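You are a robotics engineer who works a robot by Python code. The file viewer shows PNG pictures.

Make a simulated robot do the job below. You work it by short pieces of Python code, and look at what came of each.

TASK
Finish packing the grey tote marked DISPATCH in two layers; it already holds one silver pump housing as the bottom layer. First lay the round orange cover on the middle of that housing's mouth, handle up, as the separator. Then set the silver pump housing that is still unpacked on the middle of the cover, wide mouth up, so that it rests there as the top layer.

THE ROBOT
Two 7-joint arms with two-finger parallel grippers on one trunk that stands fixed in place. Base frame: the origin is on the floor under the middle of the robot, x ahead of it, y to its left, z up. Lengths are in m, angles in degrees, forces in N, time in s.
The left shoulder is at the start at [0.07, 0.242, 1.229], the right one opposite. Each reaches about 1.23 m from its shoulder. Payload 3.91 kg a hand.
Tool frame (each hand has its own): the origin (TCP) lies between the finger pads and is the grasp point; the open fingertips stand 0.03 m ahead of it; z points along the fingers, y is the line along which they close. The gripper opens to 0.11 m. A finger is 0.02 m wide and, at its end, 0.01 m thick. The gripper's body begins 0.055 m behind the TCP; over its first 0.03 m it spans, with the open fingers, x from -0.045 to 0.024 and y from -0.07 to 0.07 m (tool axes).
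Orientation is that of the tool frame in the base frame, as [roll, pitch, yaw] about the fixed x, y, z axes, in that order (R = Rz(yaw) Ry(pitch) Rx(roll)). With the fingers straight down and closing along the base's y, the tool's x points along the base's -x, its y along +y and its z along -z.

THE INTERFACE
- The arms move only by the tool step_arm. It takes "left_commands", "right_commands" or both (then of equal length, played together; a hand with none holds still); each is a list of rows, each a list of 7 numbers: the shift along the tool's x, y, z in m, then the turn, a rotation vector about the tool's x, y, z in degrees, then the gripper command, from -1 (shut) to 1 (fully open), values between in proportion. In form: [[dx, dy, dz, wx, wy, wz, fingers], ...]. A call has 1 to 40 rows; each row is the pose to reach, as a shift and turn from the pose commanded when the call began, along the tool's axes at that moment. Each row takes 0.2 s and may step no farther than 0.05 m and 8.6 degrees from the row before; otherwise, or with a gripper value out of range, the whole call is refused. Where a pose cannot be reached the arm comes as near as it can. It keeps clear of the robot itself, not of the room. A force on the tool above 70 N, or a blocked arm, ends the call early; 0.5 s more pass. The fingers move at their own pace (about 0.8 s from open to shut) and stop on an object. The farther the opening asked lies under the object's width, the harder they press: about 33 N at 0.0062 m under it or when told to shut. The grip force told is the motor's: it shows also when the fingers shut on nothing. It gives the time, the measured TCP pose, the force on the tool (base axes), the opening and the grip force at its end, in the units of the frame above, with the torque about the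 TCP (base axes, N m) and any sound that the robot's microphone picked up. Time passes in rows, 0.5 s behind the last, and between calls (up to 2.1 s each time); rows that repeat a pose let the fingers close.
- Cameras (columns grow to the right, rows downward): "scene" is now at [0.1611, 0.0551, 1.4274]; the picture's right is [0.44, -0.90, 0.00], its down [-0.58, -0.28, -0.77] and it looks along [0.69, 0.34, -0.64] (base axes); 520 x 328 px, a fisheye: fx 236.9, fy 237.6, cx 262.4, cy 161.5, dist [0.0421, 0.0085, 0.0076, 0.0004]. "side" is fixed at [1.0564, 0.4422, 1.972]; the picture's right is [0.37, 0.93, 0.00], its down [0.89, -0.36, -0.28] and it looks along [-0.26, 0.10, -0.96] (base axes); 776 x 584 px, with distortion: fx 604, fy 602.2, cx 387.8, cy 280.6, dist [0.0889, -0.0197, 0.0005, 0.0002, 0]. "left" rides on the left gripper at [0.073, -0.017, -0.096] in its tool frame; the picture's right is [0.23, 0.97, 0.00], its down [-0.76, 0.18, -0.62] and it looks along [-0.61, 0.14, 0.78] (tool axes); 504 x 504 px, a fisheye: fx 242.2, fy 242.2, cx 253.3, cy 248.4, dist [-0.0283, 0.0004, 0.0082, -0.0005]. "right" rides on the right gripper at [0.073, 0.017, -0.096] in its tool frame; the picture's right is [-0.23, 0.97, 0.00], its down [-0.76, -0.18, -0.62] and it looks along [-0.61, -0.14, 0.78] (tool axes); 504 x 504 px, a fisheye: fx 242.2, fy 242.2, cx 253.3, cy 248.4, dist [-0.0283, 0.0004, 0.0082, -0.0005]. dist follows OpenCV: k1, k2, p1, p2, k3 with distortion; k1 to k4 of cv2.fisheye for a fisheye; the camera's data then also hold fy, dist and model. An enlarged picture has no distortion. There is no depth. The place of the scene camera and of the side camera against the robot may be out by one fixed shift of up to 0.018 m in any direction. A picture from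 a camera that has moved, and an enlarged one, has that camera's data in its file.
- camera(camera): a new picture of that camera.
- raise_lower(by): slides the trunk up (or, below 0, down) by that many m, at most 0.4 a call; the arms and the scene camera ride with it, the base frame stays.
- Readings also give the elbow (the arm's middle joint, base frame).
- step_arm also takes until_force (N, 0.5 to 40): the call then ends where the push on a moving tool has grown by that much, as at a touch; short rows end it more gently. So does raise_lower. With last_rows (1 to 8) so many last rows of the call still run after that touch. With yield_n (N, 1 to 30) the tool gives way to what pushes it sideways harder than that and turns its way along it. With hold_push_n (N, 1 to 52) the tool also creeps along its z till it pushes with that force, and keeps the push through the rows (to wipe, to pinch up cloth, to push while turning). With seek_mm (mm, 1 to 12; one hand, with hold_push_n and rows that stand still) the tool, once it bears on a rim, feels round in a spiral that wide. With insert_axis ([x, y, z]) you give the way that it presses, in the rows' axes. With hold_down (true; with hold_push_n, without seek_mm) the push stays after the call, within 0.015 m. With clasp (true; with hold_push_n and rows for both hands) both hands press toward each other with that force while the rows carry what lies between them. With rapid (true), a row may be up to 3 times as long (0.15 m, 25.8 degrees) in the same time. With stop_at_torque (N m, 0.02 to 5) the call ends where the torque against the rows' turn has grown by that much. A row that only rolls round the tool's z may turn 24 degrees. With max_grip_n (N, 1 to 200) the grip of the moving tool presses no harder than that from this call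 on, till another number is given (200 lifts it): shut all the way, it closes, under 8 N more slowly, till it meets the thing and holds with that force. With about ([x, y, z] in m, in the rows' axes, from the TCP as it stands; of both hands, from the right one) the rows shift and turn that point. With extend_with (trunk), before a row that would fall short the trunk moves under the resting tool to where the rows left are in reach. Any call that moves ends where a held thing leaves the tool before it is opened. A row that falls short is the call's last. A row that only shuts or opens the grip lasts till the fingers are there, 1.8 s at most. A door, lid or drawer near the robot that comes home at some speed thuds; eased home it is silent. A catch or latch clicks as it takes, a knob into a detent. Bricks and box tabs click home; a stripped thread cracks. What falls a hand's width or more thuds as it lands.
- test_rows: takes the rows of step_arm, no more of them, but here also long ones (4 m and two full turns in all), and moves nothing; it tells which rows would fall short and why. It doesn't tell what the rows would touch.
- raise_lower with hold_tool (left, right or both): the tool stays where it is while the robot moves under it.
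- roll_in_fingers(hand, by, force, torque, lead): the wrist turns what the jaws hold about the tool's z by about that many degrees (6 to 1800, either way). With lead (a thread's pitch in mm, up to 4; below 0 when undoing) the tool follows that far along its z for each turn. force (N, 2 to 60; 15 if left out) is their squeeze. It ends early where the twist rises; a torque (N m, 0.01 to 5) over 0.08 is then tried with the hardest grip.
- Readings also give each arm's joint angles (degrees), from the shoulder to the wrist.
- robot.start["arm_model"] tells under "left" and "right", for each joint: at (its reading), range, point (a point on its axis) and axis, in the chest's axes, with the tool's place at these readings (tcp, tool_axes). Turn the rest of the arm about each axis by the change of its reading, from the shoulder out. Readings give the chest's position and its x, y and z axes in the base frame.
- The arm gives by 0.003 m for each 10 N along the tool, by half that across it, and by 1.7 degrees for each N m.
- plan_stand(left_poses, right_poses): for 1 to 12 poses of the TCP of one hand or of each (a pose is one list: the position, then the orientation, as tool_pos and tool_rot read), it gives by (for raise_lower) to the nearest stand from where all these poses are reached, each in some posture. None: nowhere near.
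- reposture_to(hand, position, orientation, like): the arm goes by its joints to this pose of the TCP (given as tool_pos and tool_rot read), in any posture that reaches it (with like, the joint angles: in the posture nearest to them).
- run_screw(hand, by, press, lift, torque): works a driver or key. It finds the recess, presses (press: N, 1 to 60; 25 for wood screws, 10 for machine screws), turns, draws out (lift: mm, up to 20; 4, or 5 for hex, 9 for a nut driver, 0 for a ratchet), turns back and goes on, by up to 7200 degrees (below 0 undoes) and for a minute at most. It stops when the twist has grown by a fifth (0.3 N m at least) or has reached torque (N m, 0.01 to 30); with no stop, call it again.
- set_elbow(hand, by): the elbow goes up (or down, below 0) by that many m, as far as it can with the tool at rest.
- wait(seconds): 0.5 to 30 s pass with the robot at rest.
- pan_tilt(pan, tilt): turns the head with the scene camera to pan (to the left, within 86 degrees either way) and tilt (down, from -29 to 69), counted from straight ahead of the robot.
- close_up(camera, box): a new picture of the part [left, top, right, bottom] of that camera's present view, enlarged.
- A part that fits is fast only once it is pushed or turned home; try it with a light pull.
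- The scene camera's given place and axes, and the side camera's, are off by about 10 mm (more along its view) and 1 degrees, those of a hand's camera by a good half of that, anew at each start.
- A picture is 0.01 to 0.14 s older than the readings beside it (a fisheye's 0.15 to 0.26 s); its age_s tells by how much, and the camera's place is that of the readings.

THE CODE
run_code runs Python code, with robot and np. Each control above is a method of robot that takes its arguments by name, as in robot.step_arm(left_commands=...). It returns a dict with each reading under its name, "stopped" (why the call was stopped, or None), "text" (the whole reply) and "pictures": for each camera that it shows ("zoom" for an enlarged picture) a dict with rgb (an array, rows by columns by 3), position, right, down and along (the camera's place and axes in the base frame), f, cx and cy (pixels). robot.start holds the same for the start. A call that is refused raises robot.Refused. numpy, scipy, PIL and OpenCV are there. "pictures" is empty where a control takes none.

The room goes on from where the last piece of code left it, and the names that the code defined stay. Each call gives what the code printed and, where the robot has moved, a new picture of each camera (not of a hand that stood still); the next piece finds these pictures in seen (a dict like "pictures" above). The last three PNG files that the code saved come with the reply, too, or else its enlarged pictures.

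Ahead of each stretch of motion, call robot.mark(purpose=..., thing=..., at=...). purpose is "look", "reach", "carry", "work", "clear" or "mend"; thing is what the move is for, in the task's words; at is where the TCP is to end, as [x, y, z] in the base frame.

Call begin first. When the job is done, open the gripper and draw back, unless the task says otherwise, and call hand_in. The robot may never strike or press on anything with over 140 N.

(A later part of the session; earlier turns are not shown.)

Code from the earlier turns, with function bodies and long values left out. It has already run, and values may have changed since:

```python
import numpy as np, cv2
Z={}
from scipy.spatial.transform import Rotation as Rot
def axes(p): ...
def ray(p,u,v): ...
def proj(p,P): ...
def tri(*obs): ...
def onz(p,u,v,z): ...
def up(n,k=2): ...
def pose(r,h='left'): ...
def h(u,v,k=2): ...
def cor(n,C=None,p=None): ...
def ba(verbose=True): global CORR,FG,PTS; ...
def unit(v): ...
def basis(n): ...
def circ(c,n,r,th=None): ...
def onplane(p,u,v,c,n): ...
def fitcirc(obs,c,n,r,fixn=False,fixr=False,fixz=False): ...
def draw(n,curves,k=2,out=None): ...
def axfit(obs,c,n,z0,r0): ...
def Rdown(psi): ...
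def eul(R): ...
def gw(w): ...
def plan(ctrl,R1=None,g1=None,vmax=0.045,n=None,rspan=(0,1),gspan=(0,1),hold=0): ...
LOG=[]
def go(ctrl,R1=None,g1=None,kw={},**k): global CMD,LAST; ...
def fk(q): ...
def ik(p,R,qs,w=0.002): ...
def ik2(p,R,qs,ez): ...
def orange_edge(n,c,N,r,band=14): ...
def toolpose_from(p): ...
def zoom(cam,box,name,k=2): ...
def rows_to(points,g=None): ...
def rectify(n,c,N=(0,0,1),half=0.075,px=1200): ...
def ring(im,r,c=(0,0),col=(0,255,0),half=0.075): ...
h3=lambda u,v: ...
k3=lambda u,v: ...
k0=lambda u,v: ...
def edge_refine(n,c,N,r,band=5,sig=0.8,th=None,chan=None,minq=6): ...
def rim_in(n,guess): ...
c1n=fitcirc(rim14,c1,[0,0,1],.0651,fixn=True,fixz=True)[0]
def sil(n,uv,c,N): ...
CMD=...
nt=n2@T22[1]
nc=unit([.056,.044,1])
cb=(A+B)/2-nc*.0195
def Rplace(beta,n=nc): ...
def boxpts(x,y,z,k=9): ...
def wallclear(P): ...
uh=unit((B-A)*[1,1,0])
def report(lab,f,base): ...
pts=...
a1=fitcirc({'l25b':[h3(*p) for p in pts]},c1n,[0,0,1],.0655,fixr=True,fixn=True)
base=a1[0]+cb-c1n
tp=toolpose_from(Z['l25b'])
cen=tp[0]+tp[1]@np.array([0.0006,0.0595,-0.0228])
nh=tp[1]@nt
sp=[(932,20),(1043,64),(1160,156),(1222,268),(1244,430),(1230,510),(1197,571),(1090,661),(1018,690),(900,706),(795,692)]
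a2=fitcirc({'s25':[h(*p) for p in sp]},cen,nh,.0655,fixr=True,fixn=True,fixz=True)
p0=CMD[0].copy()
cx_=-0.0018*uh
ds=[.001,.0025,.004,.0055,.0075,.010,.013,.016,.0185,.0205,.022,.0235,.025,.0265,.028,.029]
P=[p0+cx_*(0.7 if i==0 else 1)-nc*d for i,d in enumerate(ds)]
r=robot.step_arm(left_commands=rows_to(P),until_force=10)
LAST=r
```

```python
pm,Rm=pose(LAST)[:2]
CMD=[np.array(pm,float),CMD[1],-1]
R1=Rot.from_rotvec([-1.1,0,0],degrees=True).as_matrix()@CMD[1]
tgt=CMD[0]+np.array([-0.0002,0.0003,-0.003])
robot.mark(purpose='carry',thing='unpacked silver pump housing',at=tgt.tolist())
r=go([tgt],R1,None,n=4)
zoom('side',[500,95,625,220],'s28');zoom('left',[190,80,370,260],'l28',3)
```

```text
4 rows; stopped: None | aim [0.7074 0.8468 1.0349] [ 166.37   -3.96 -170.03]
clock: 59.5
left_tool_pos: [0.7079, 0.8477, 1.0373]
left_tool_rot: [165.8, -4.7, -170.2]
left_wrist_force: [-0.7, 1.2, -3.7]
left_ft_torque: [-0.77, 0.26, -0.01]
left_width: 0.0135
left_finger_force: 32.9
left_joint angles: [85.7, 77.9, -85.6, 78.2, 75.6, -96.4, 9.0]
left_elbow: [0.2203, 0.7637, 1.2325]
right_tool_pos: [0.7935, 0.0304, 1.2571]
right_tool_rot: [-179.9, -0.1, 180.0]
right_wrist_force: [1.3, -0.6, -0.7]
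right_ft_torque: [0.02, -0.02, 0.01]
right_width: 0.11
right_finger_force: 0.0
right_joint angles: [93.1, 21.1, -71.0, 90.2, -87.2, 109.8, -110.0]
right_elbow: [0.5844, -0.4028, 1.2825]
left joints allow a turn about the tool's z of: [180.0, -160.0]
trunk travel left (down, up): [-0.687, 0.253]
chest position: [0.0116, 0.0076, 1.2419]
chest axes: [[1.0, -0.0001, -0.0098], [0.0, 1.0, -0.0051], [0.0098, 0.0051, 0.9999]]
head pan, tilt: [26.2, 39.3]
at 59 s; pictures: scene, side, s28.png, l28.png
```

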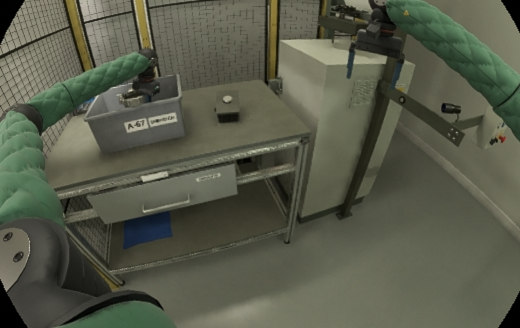

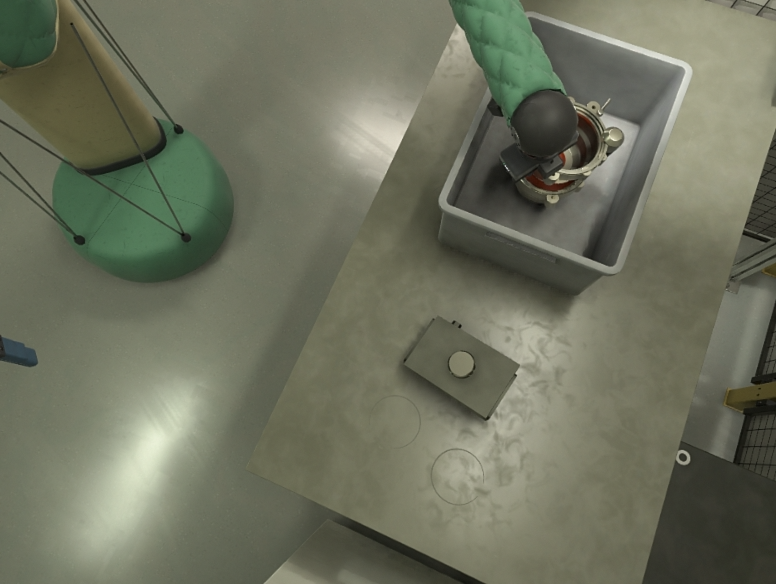

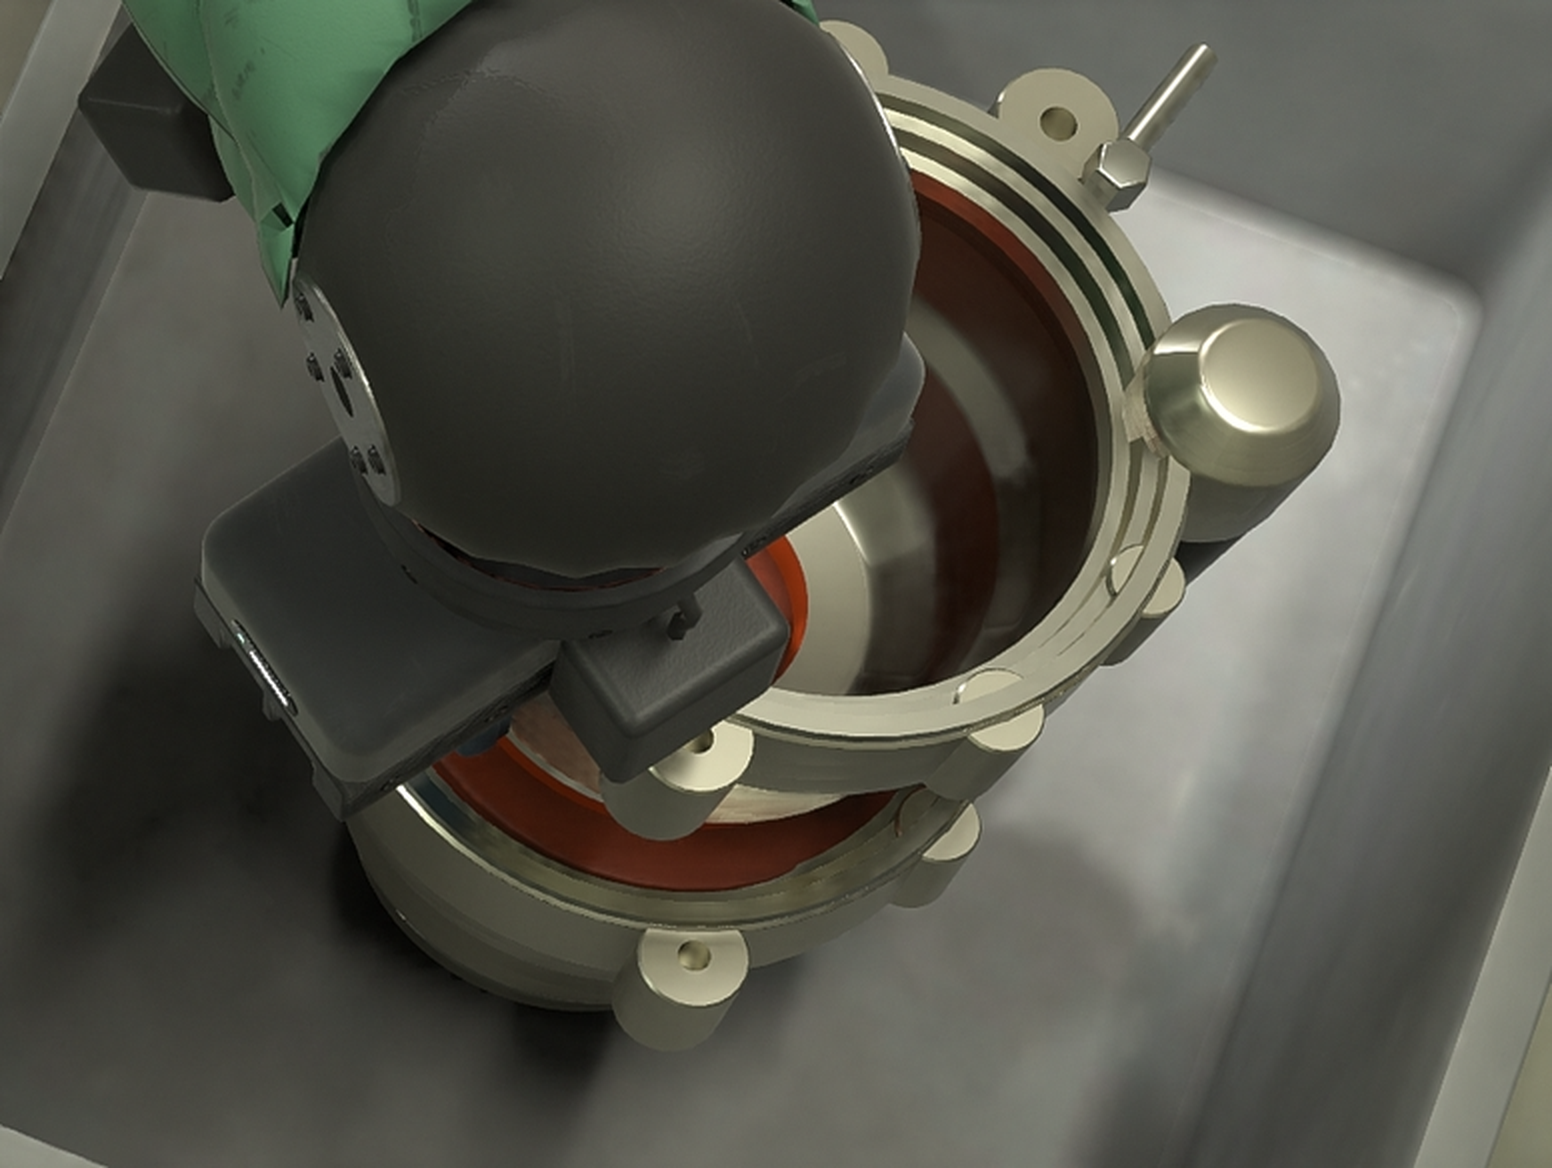

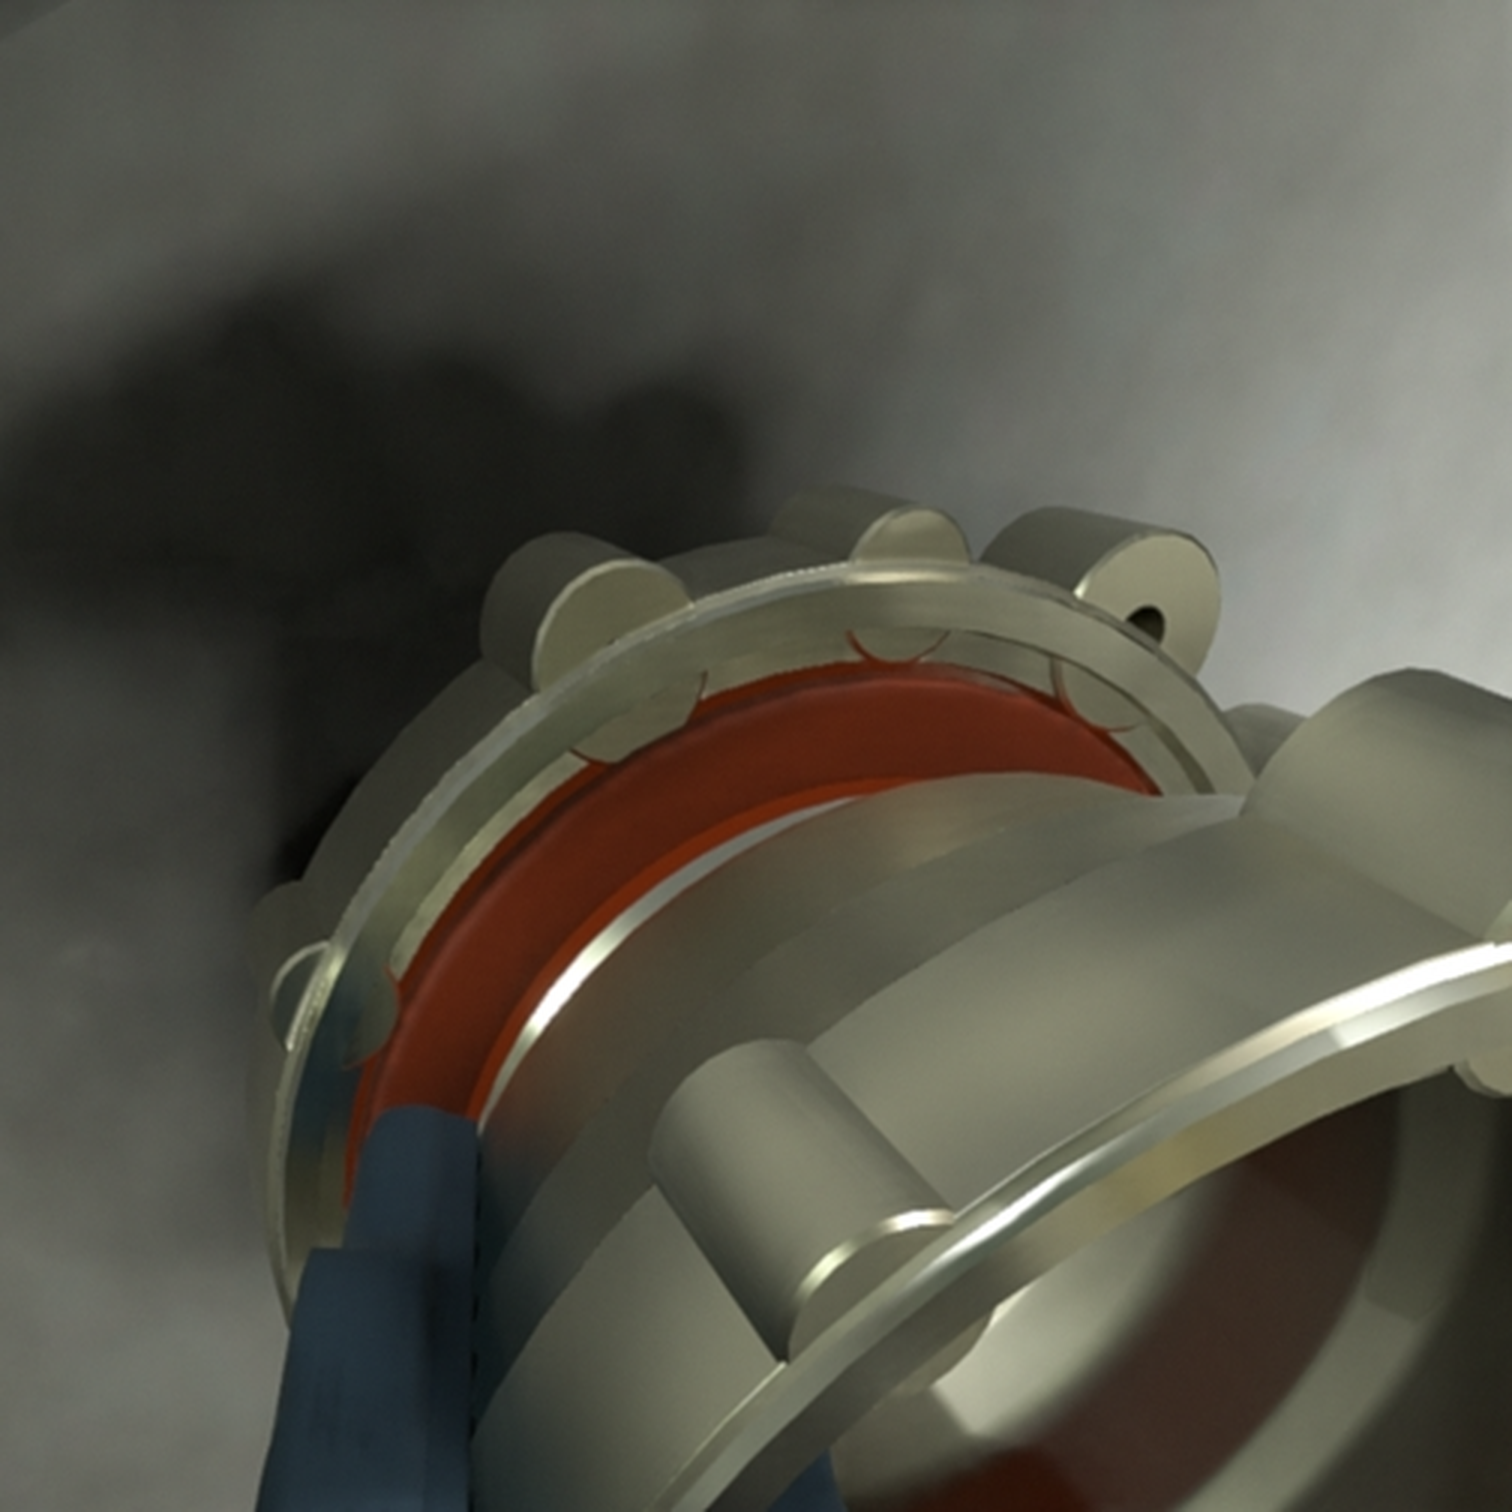

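```python
R1=Rot.from_rotvec(np.array([-0.947,0.32,0])*1.6,degrees=True).as_matrix()@CMD[1]
tgt=CMD[0]+np.array([0.0002,0.0009,-0.0007])
r=go([tgt],R1,None,n=3)
zoom('side',[500,95,625,220],'s29');zoom('left',[190,80,370,260],'l29',3)
```

```text
3 rows; stopped: None | aim [0.7076 0.8477 1.0342] [ 167.78   -4.73 -170.13]
clock: 60.2
left_tool_pos: [0.7096, 0.848, 1.0391]
left_tool_rot: [166.9, -4.8, -170.2]
left_wrist_force: [-0.1, -0.9, -2.0]
left_ft_torque: [-0.46, 0.1, -0.03]
left_width: 0.0133
left_finger_force: 32.6
left_joint angles: [85.5, 77.8, -85.4, 77.6, 76.6, -96.4, 8.4]
left_elbow: [0.2222, 0.7626, 1.2332]
right_tool_pos: [0.7936, 0.0299, 1.2569]
right_tool_rot: [-179.9, -0.1, 180.0]
right_wrist_force: [-0.5, 0.2, 0.9]
right_ft_torque: [0.03, -0.04, -0.03]
right_width: 0.11
right_finger_force: 0.1
right_joint angles: [93.1, 21.0, -71.0, 90.2, -87.3, 109.8, -110.0]
right_elbow: [0.5868, -0.4054, 1.2776]
left joints allow a turn about the tool's z of: [180.0, -160.0]
trunk travel left (down, up): [-0.687, 0.253]
chest position: [0.0119, 0.0065, 1.2406]
chest axes: [[1.0, -0.0002, -0.0097], [0.0002, 1.0, -0.0046], [0.0097, 0.0046, 0.9999]]
head pan, tilt: [26.2, 39.3]
at 60 s; pictures: scene, side, s29.png, l29.png
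```

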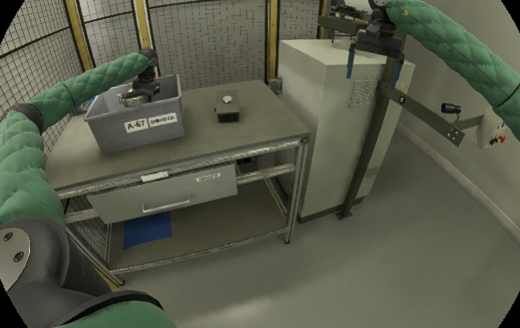

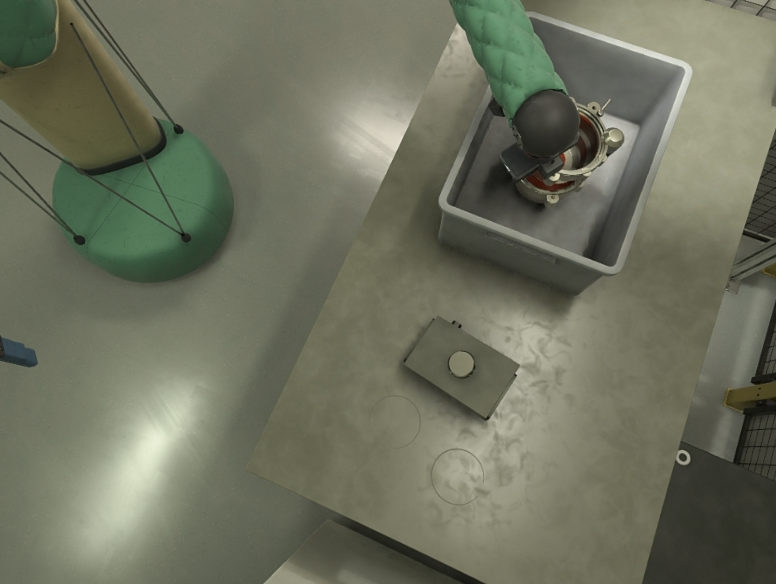

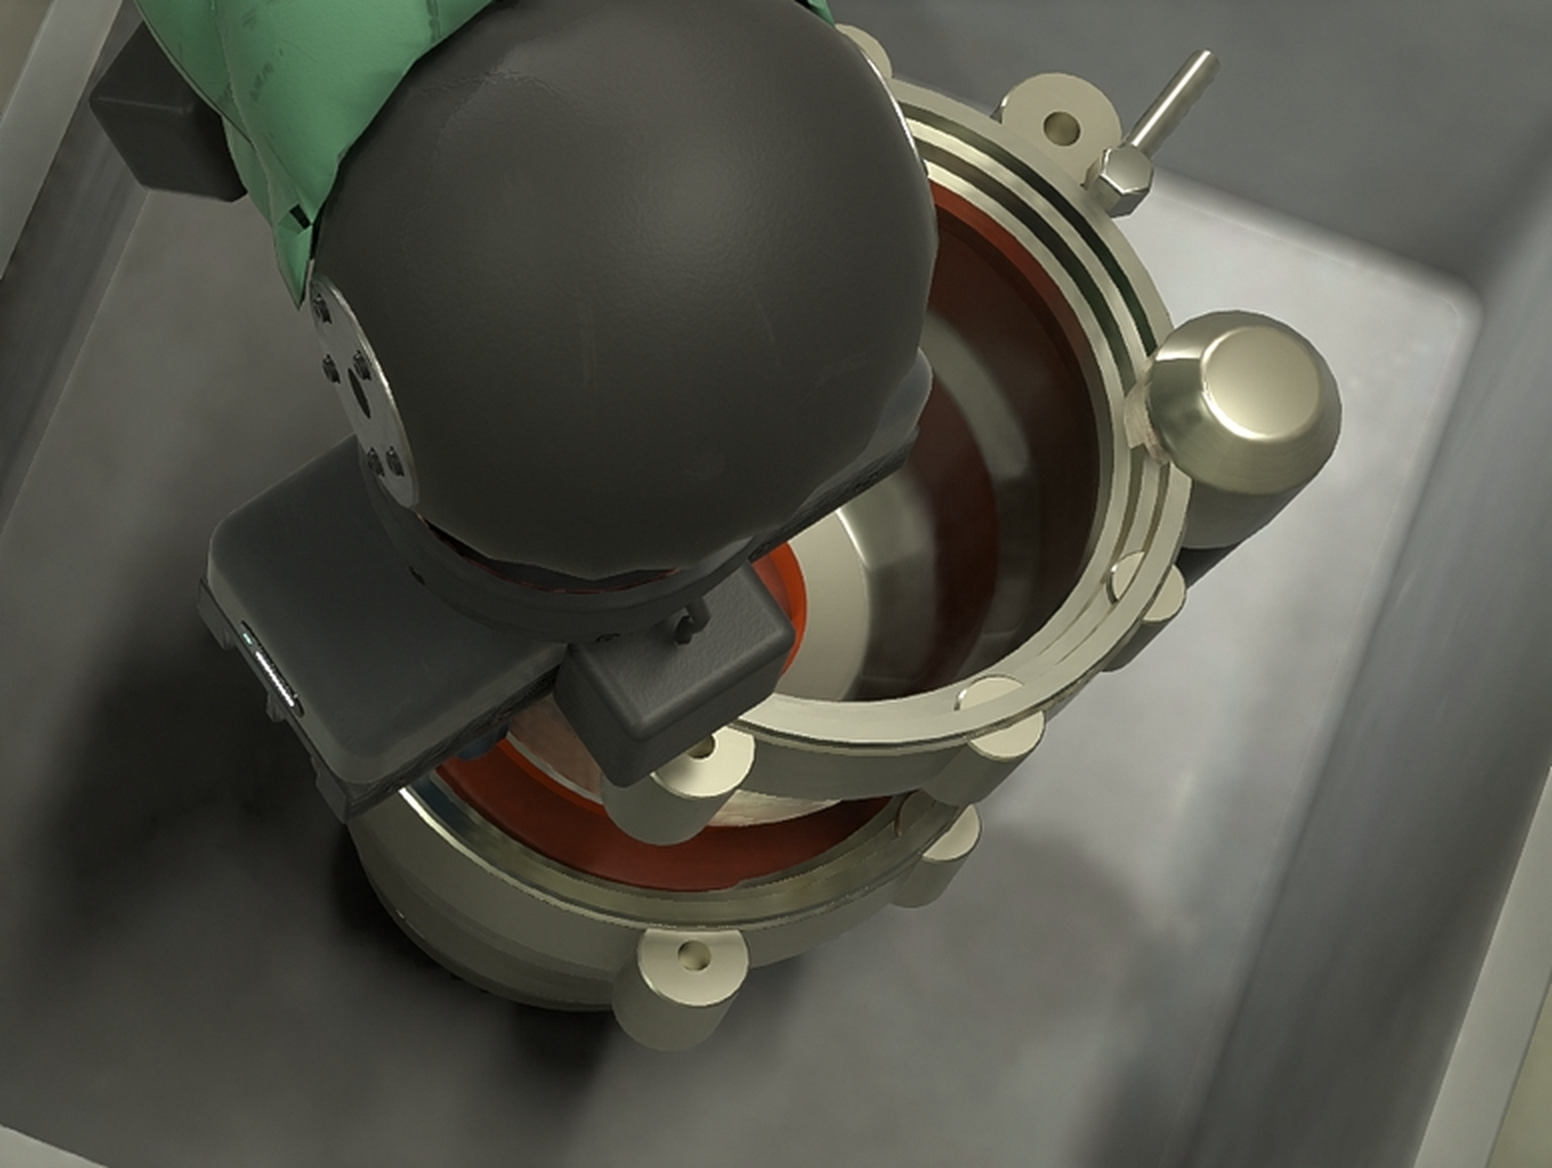

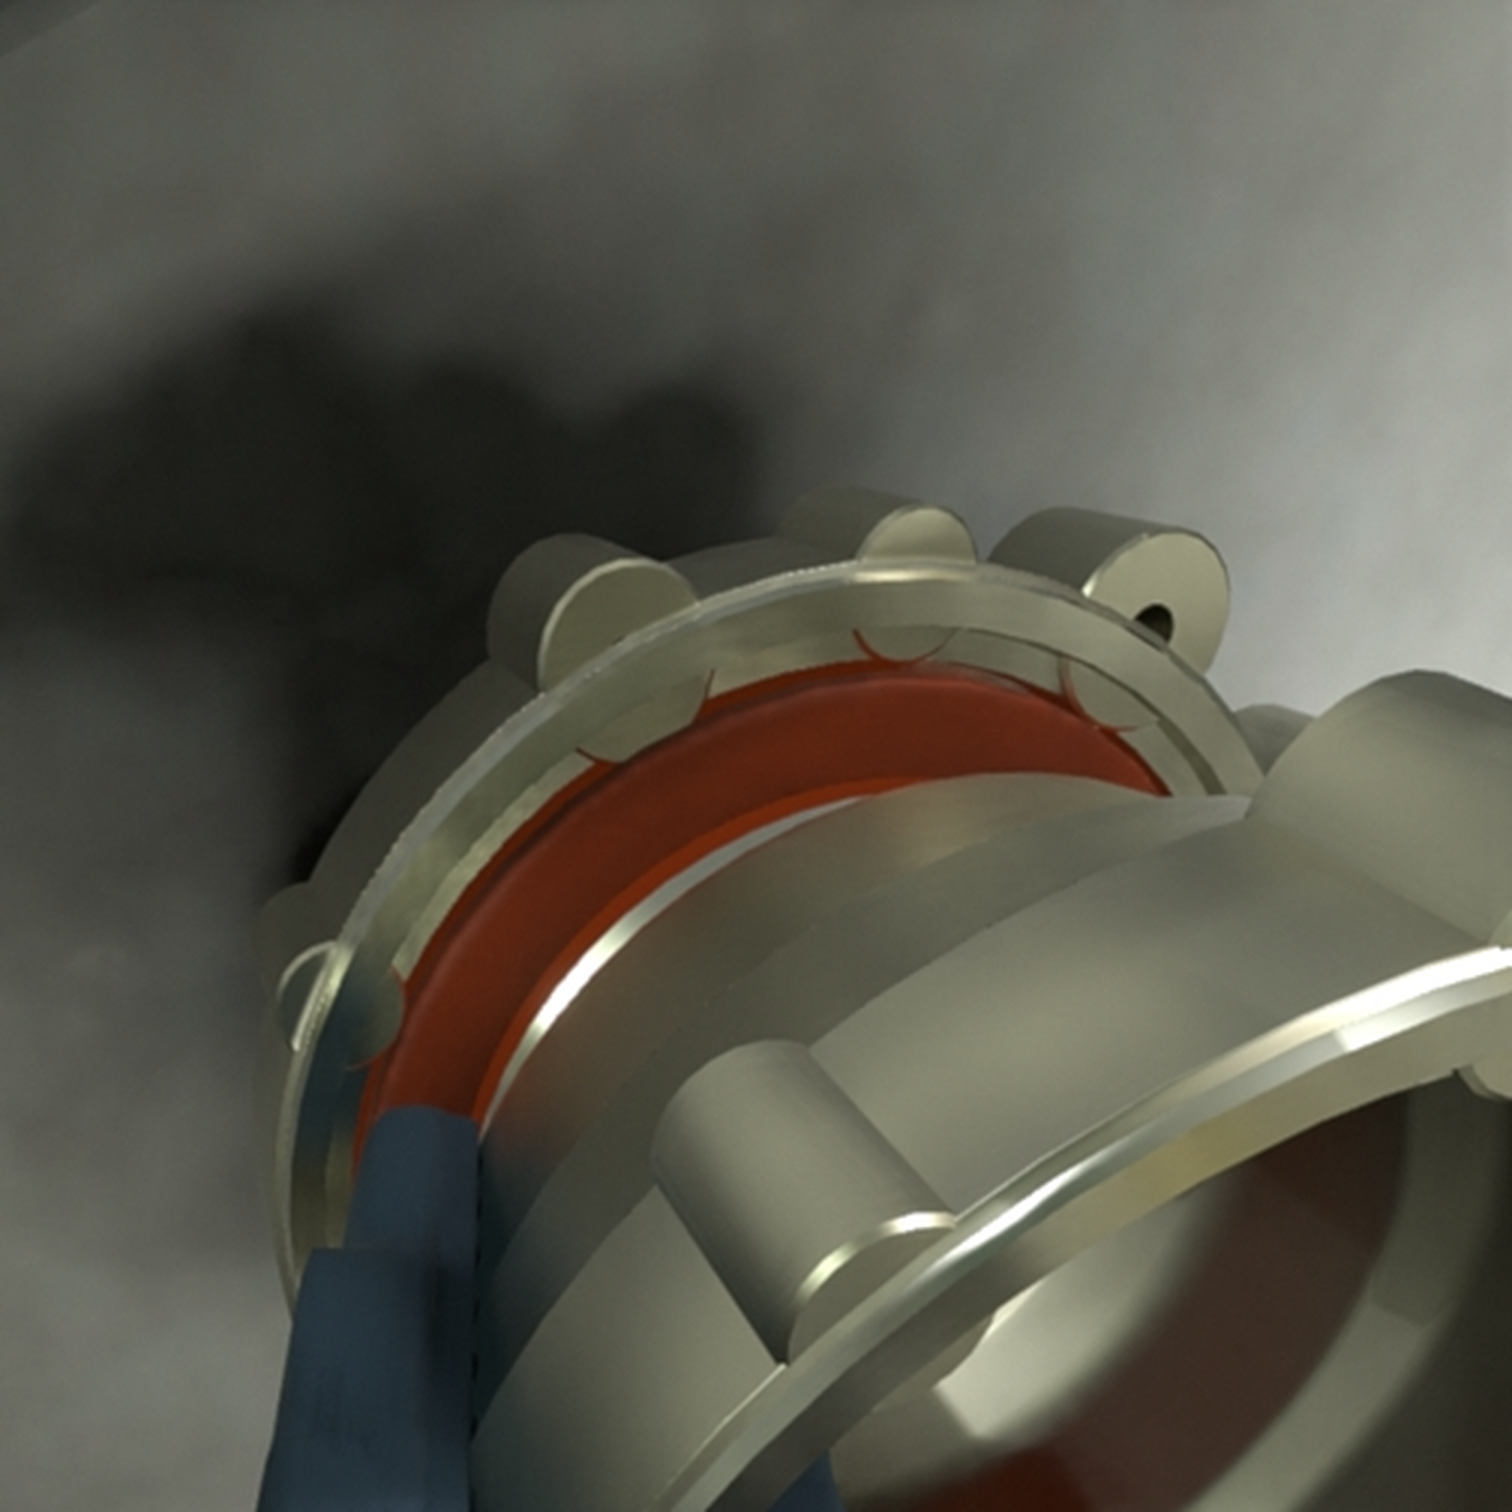

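```python
robot.mark(purpose='clear',thing='unpacked silver pump housing',at=CMD[0].tolist())
rows=[[0,0,0,0,0,0,gw(w)] for w in (0.017,0.034)]
r=robot.step_arm(left_commands=rows);LAST=r;LOG.append(r);CMD[2]=gw(0.034)
print(r['stopped']);print(r['text'])
zoom('side',[500,95,625,220],'s30');zoom('left',[190,80,470,360],'l30',3)
```

```text
None
clock: 62.8
left_tool_pos: [0.7084, 0.8442, 1.0378]
left_tool_rot: [166.2, -5.1, -170.3]
left_wrist_force: [-0.4, -0.3, 0.8]
left_mean force: [-0.04, -0.1, -2.65]
left_ft_torque: [0.0, -0.02, 0.0]
left_width: 0.0346
left_finger_force: 0.0
left_joint angles: [85.4, 77.8, -85.2, 78.1, 76.1, -96.8, 8.7]
left_elbow: [0.2202, 0.7634, 1.232]
right_tool_pos: [0.7936, 0.0304, 1.257]
right_tool_rot: [-179.9, -0.1, 180.0]
right_wrist_force: [-0.4, -0.4, -0.3]
right_mean force: [0.11, -0.19, 0.02]
right_ft_torque: [0.01, -0.01, -0.01]
right_width: 0.11
right_finger_force: 0.2
right_joint angles: [93.1, 21.0, -71.1, 90.1, -87.3, 109.8, -110.0]
right_elbow: [0.5865, -0.4046, 1.2848]
left joints allow a turn about the tool's z of: [180.0, -160.0]
trunk travel left (down, up): [-0.687, 0.253]
chest position: [0.0115, 0.0064, 1.2406]
chest axes: [[1.0, 0.0, -0.0094], [0.0, 1.0, -0.0045], [0.0094, 0.0045, 0.9999]]
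head pan, tilt: [26.2, 39.3]
at 63 s; pictures: scene, left, side, s30.png, l30.png
```

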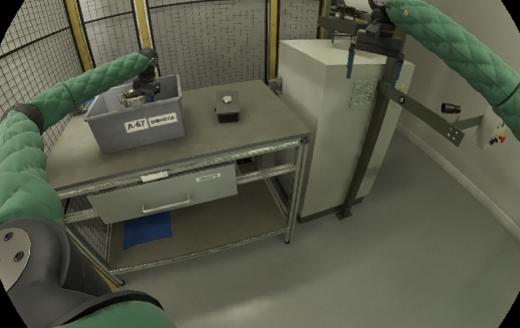

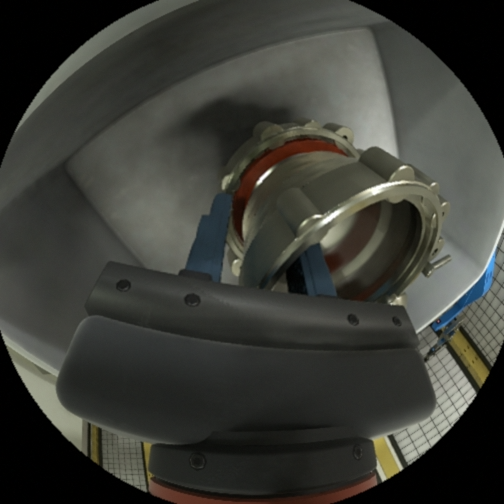

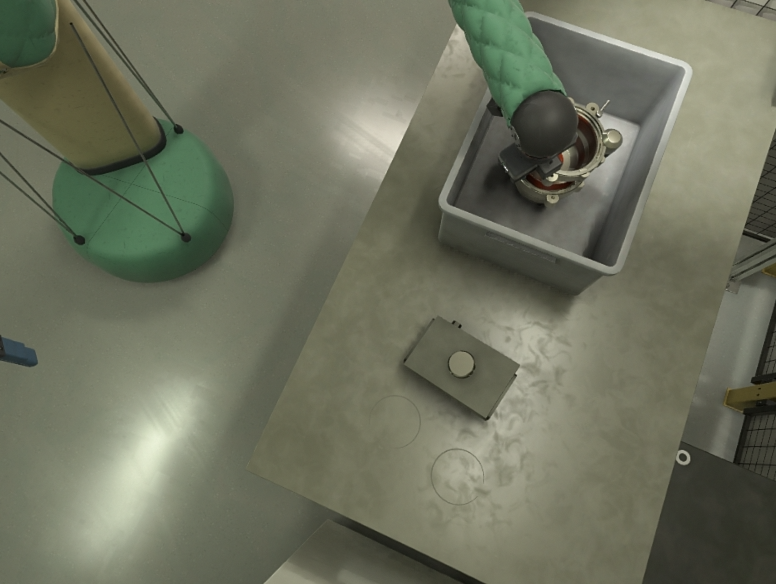

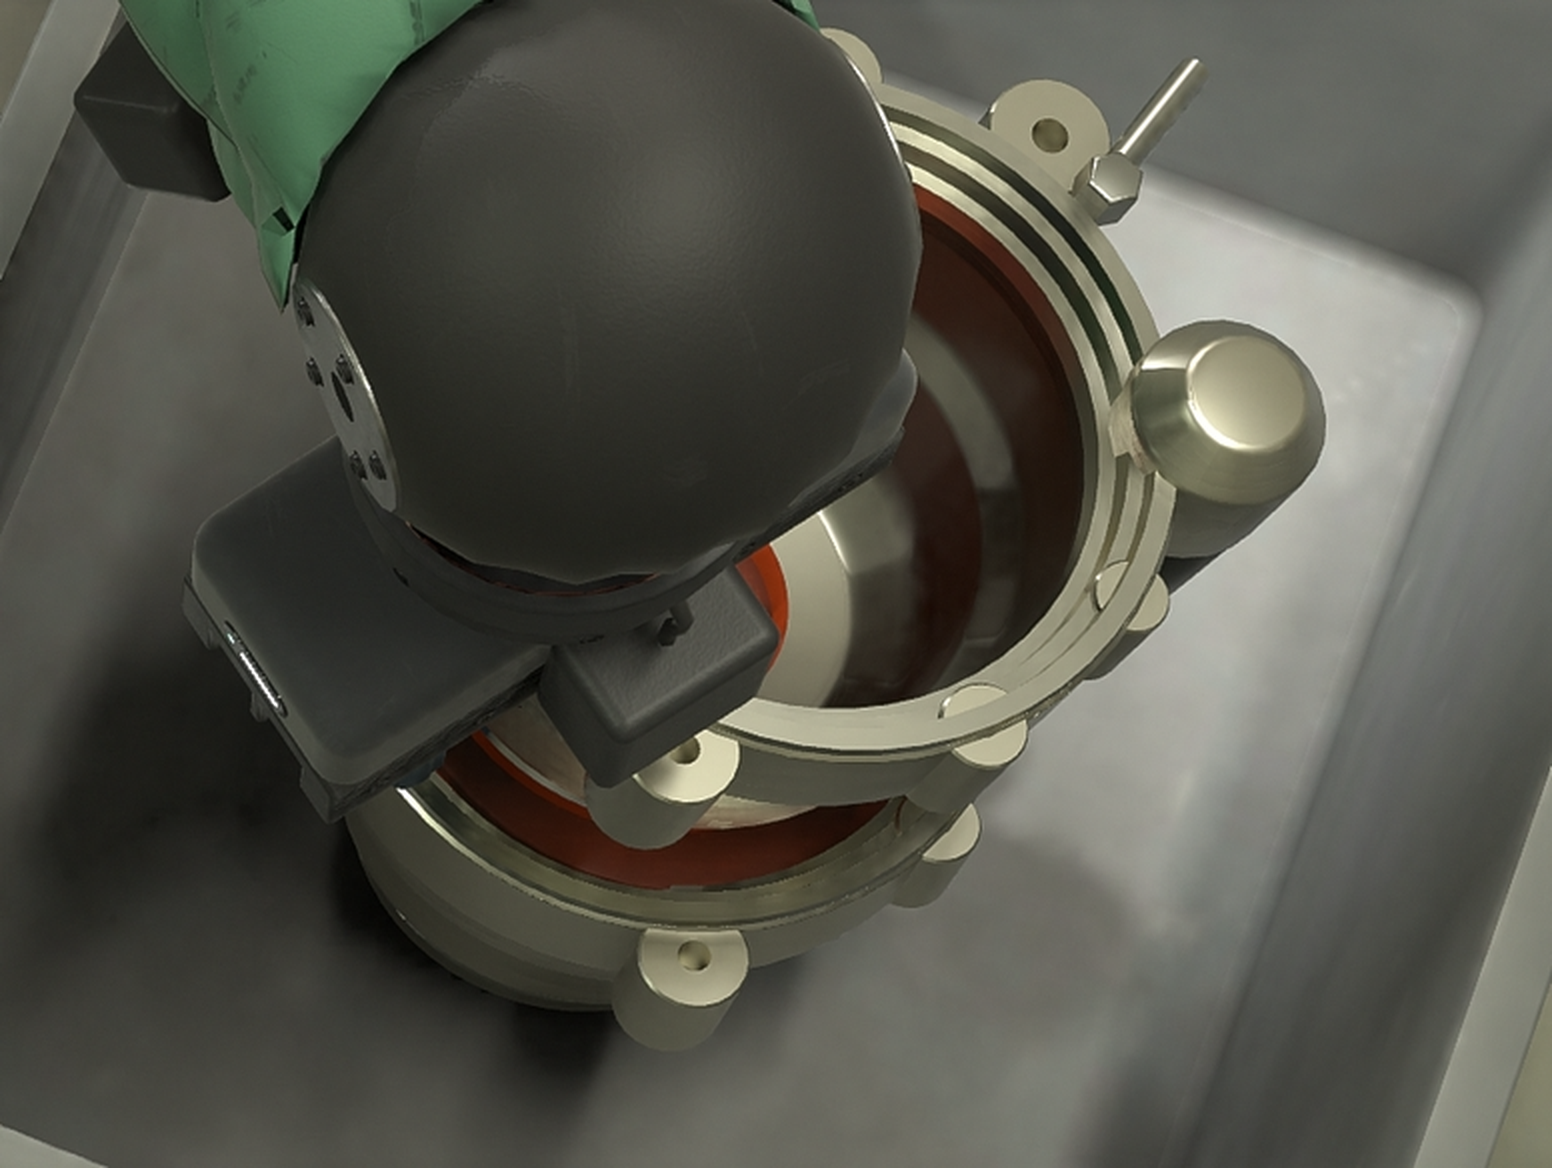

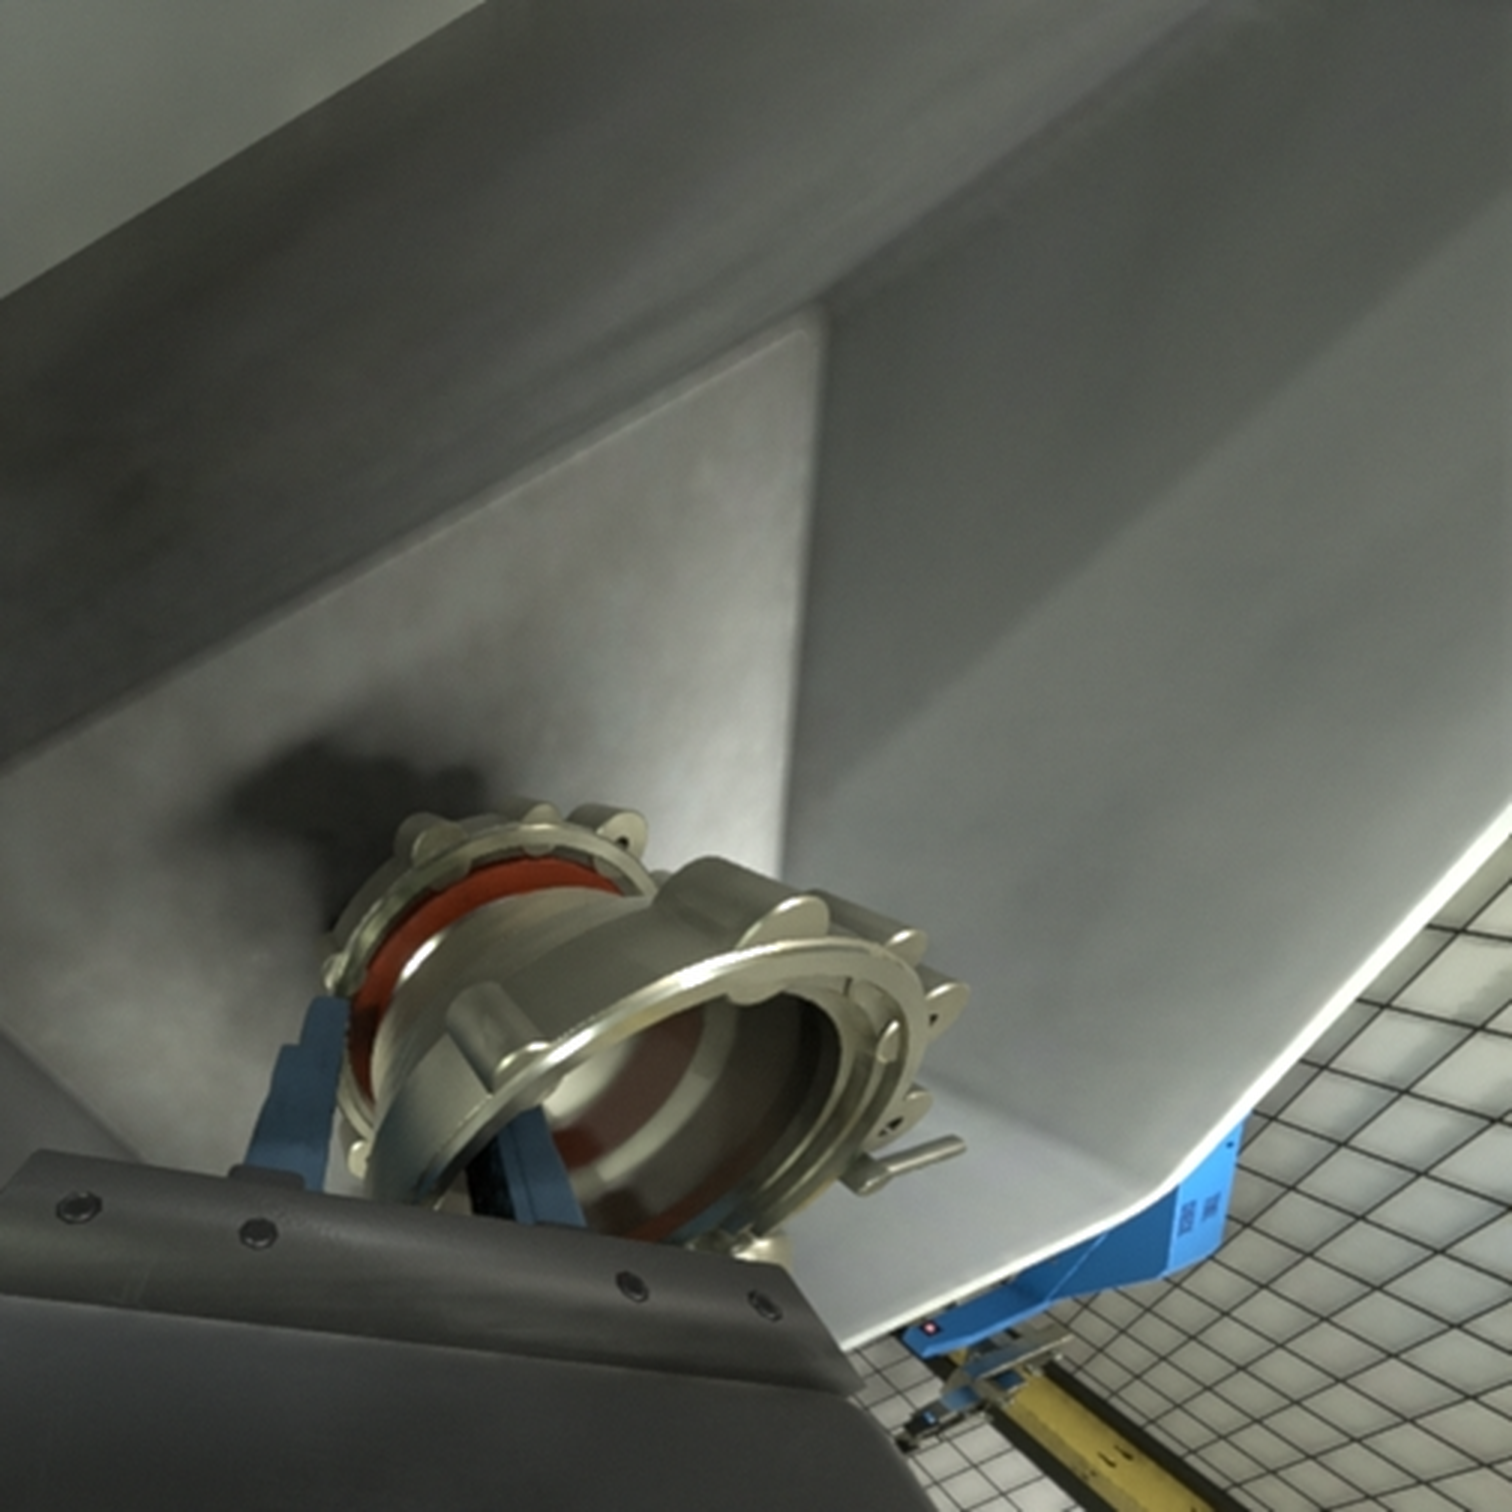

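```python
A=np.array([(1107,68),(740,697),(1058,680),(1207,540)],np.float32);B=np.array([(1050,134),(683,748),(990,740),(1138,603)],np.float32)
M,_=cv2.estimateAffine2D(A,B);print(M)
sp30=[tuple(M@np.array([*p,1])) for p in sp]
from PIL import Image,ImageDraw
im=Image.open('s30.png').convert('RGB');d=ImageDraw.Draw(im)
for p in sp30: d.ellipse([p[0]-3,p[1]-3,p[0]+3,p[1]+3],outline=(255,0,255))
im.save('s30o.png')
zoom('left',[210,100,370,280],'l30b',3);zoom('scene',[108,66,168,116],'c30',3)
```

```text
[[  0.967   -0.0198 -19.0507]
 [  0.0236   0.9907  40.359 ]]
at 63 s; pictures: s30o.png, l30b.png, c30.png
```

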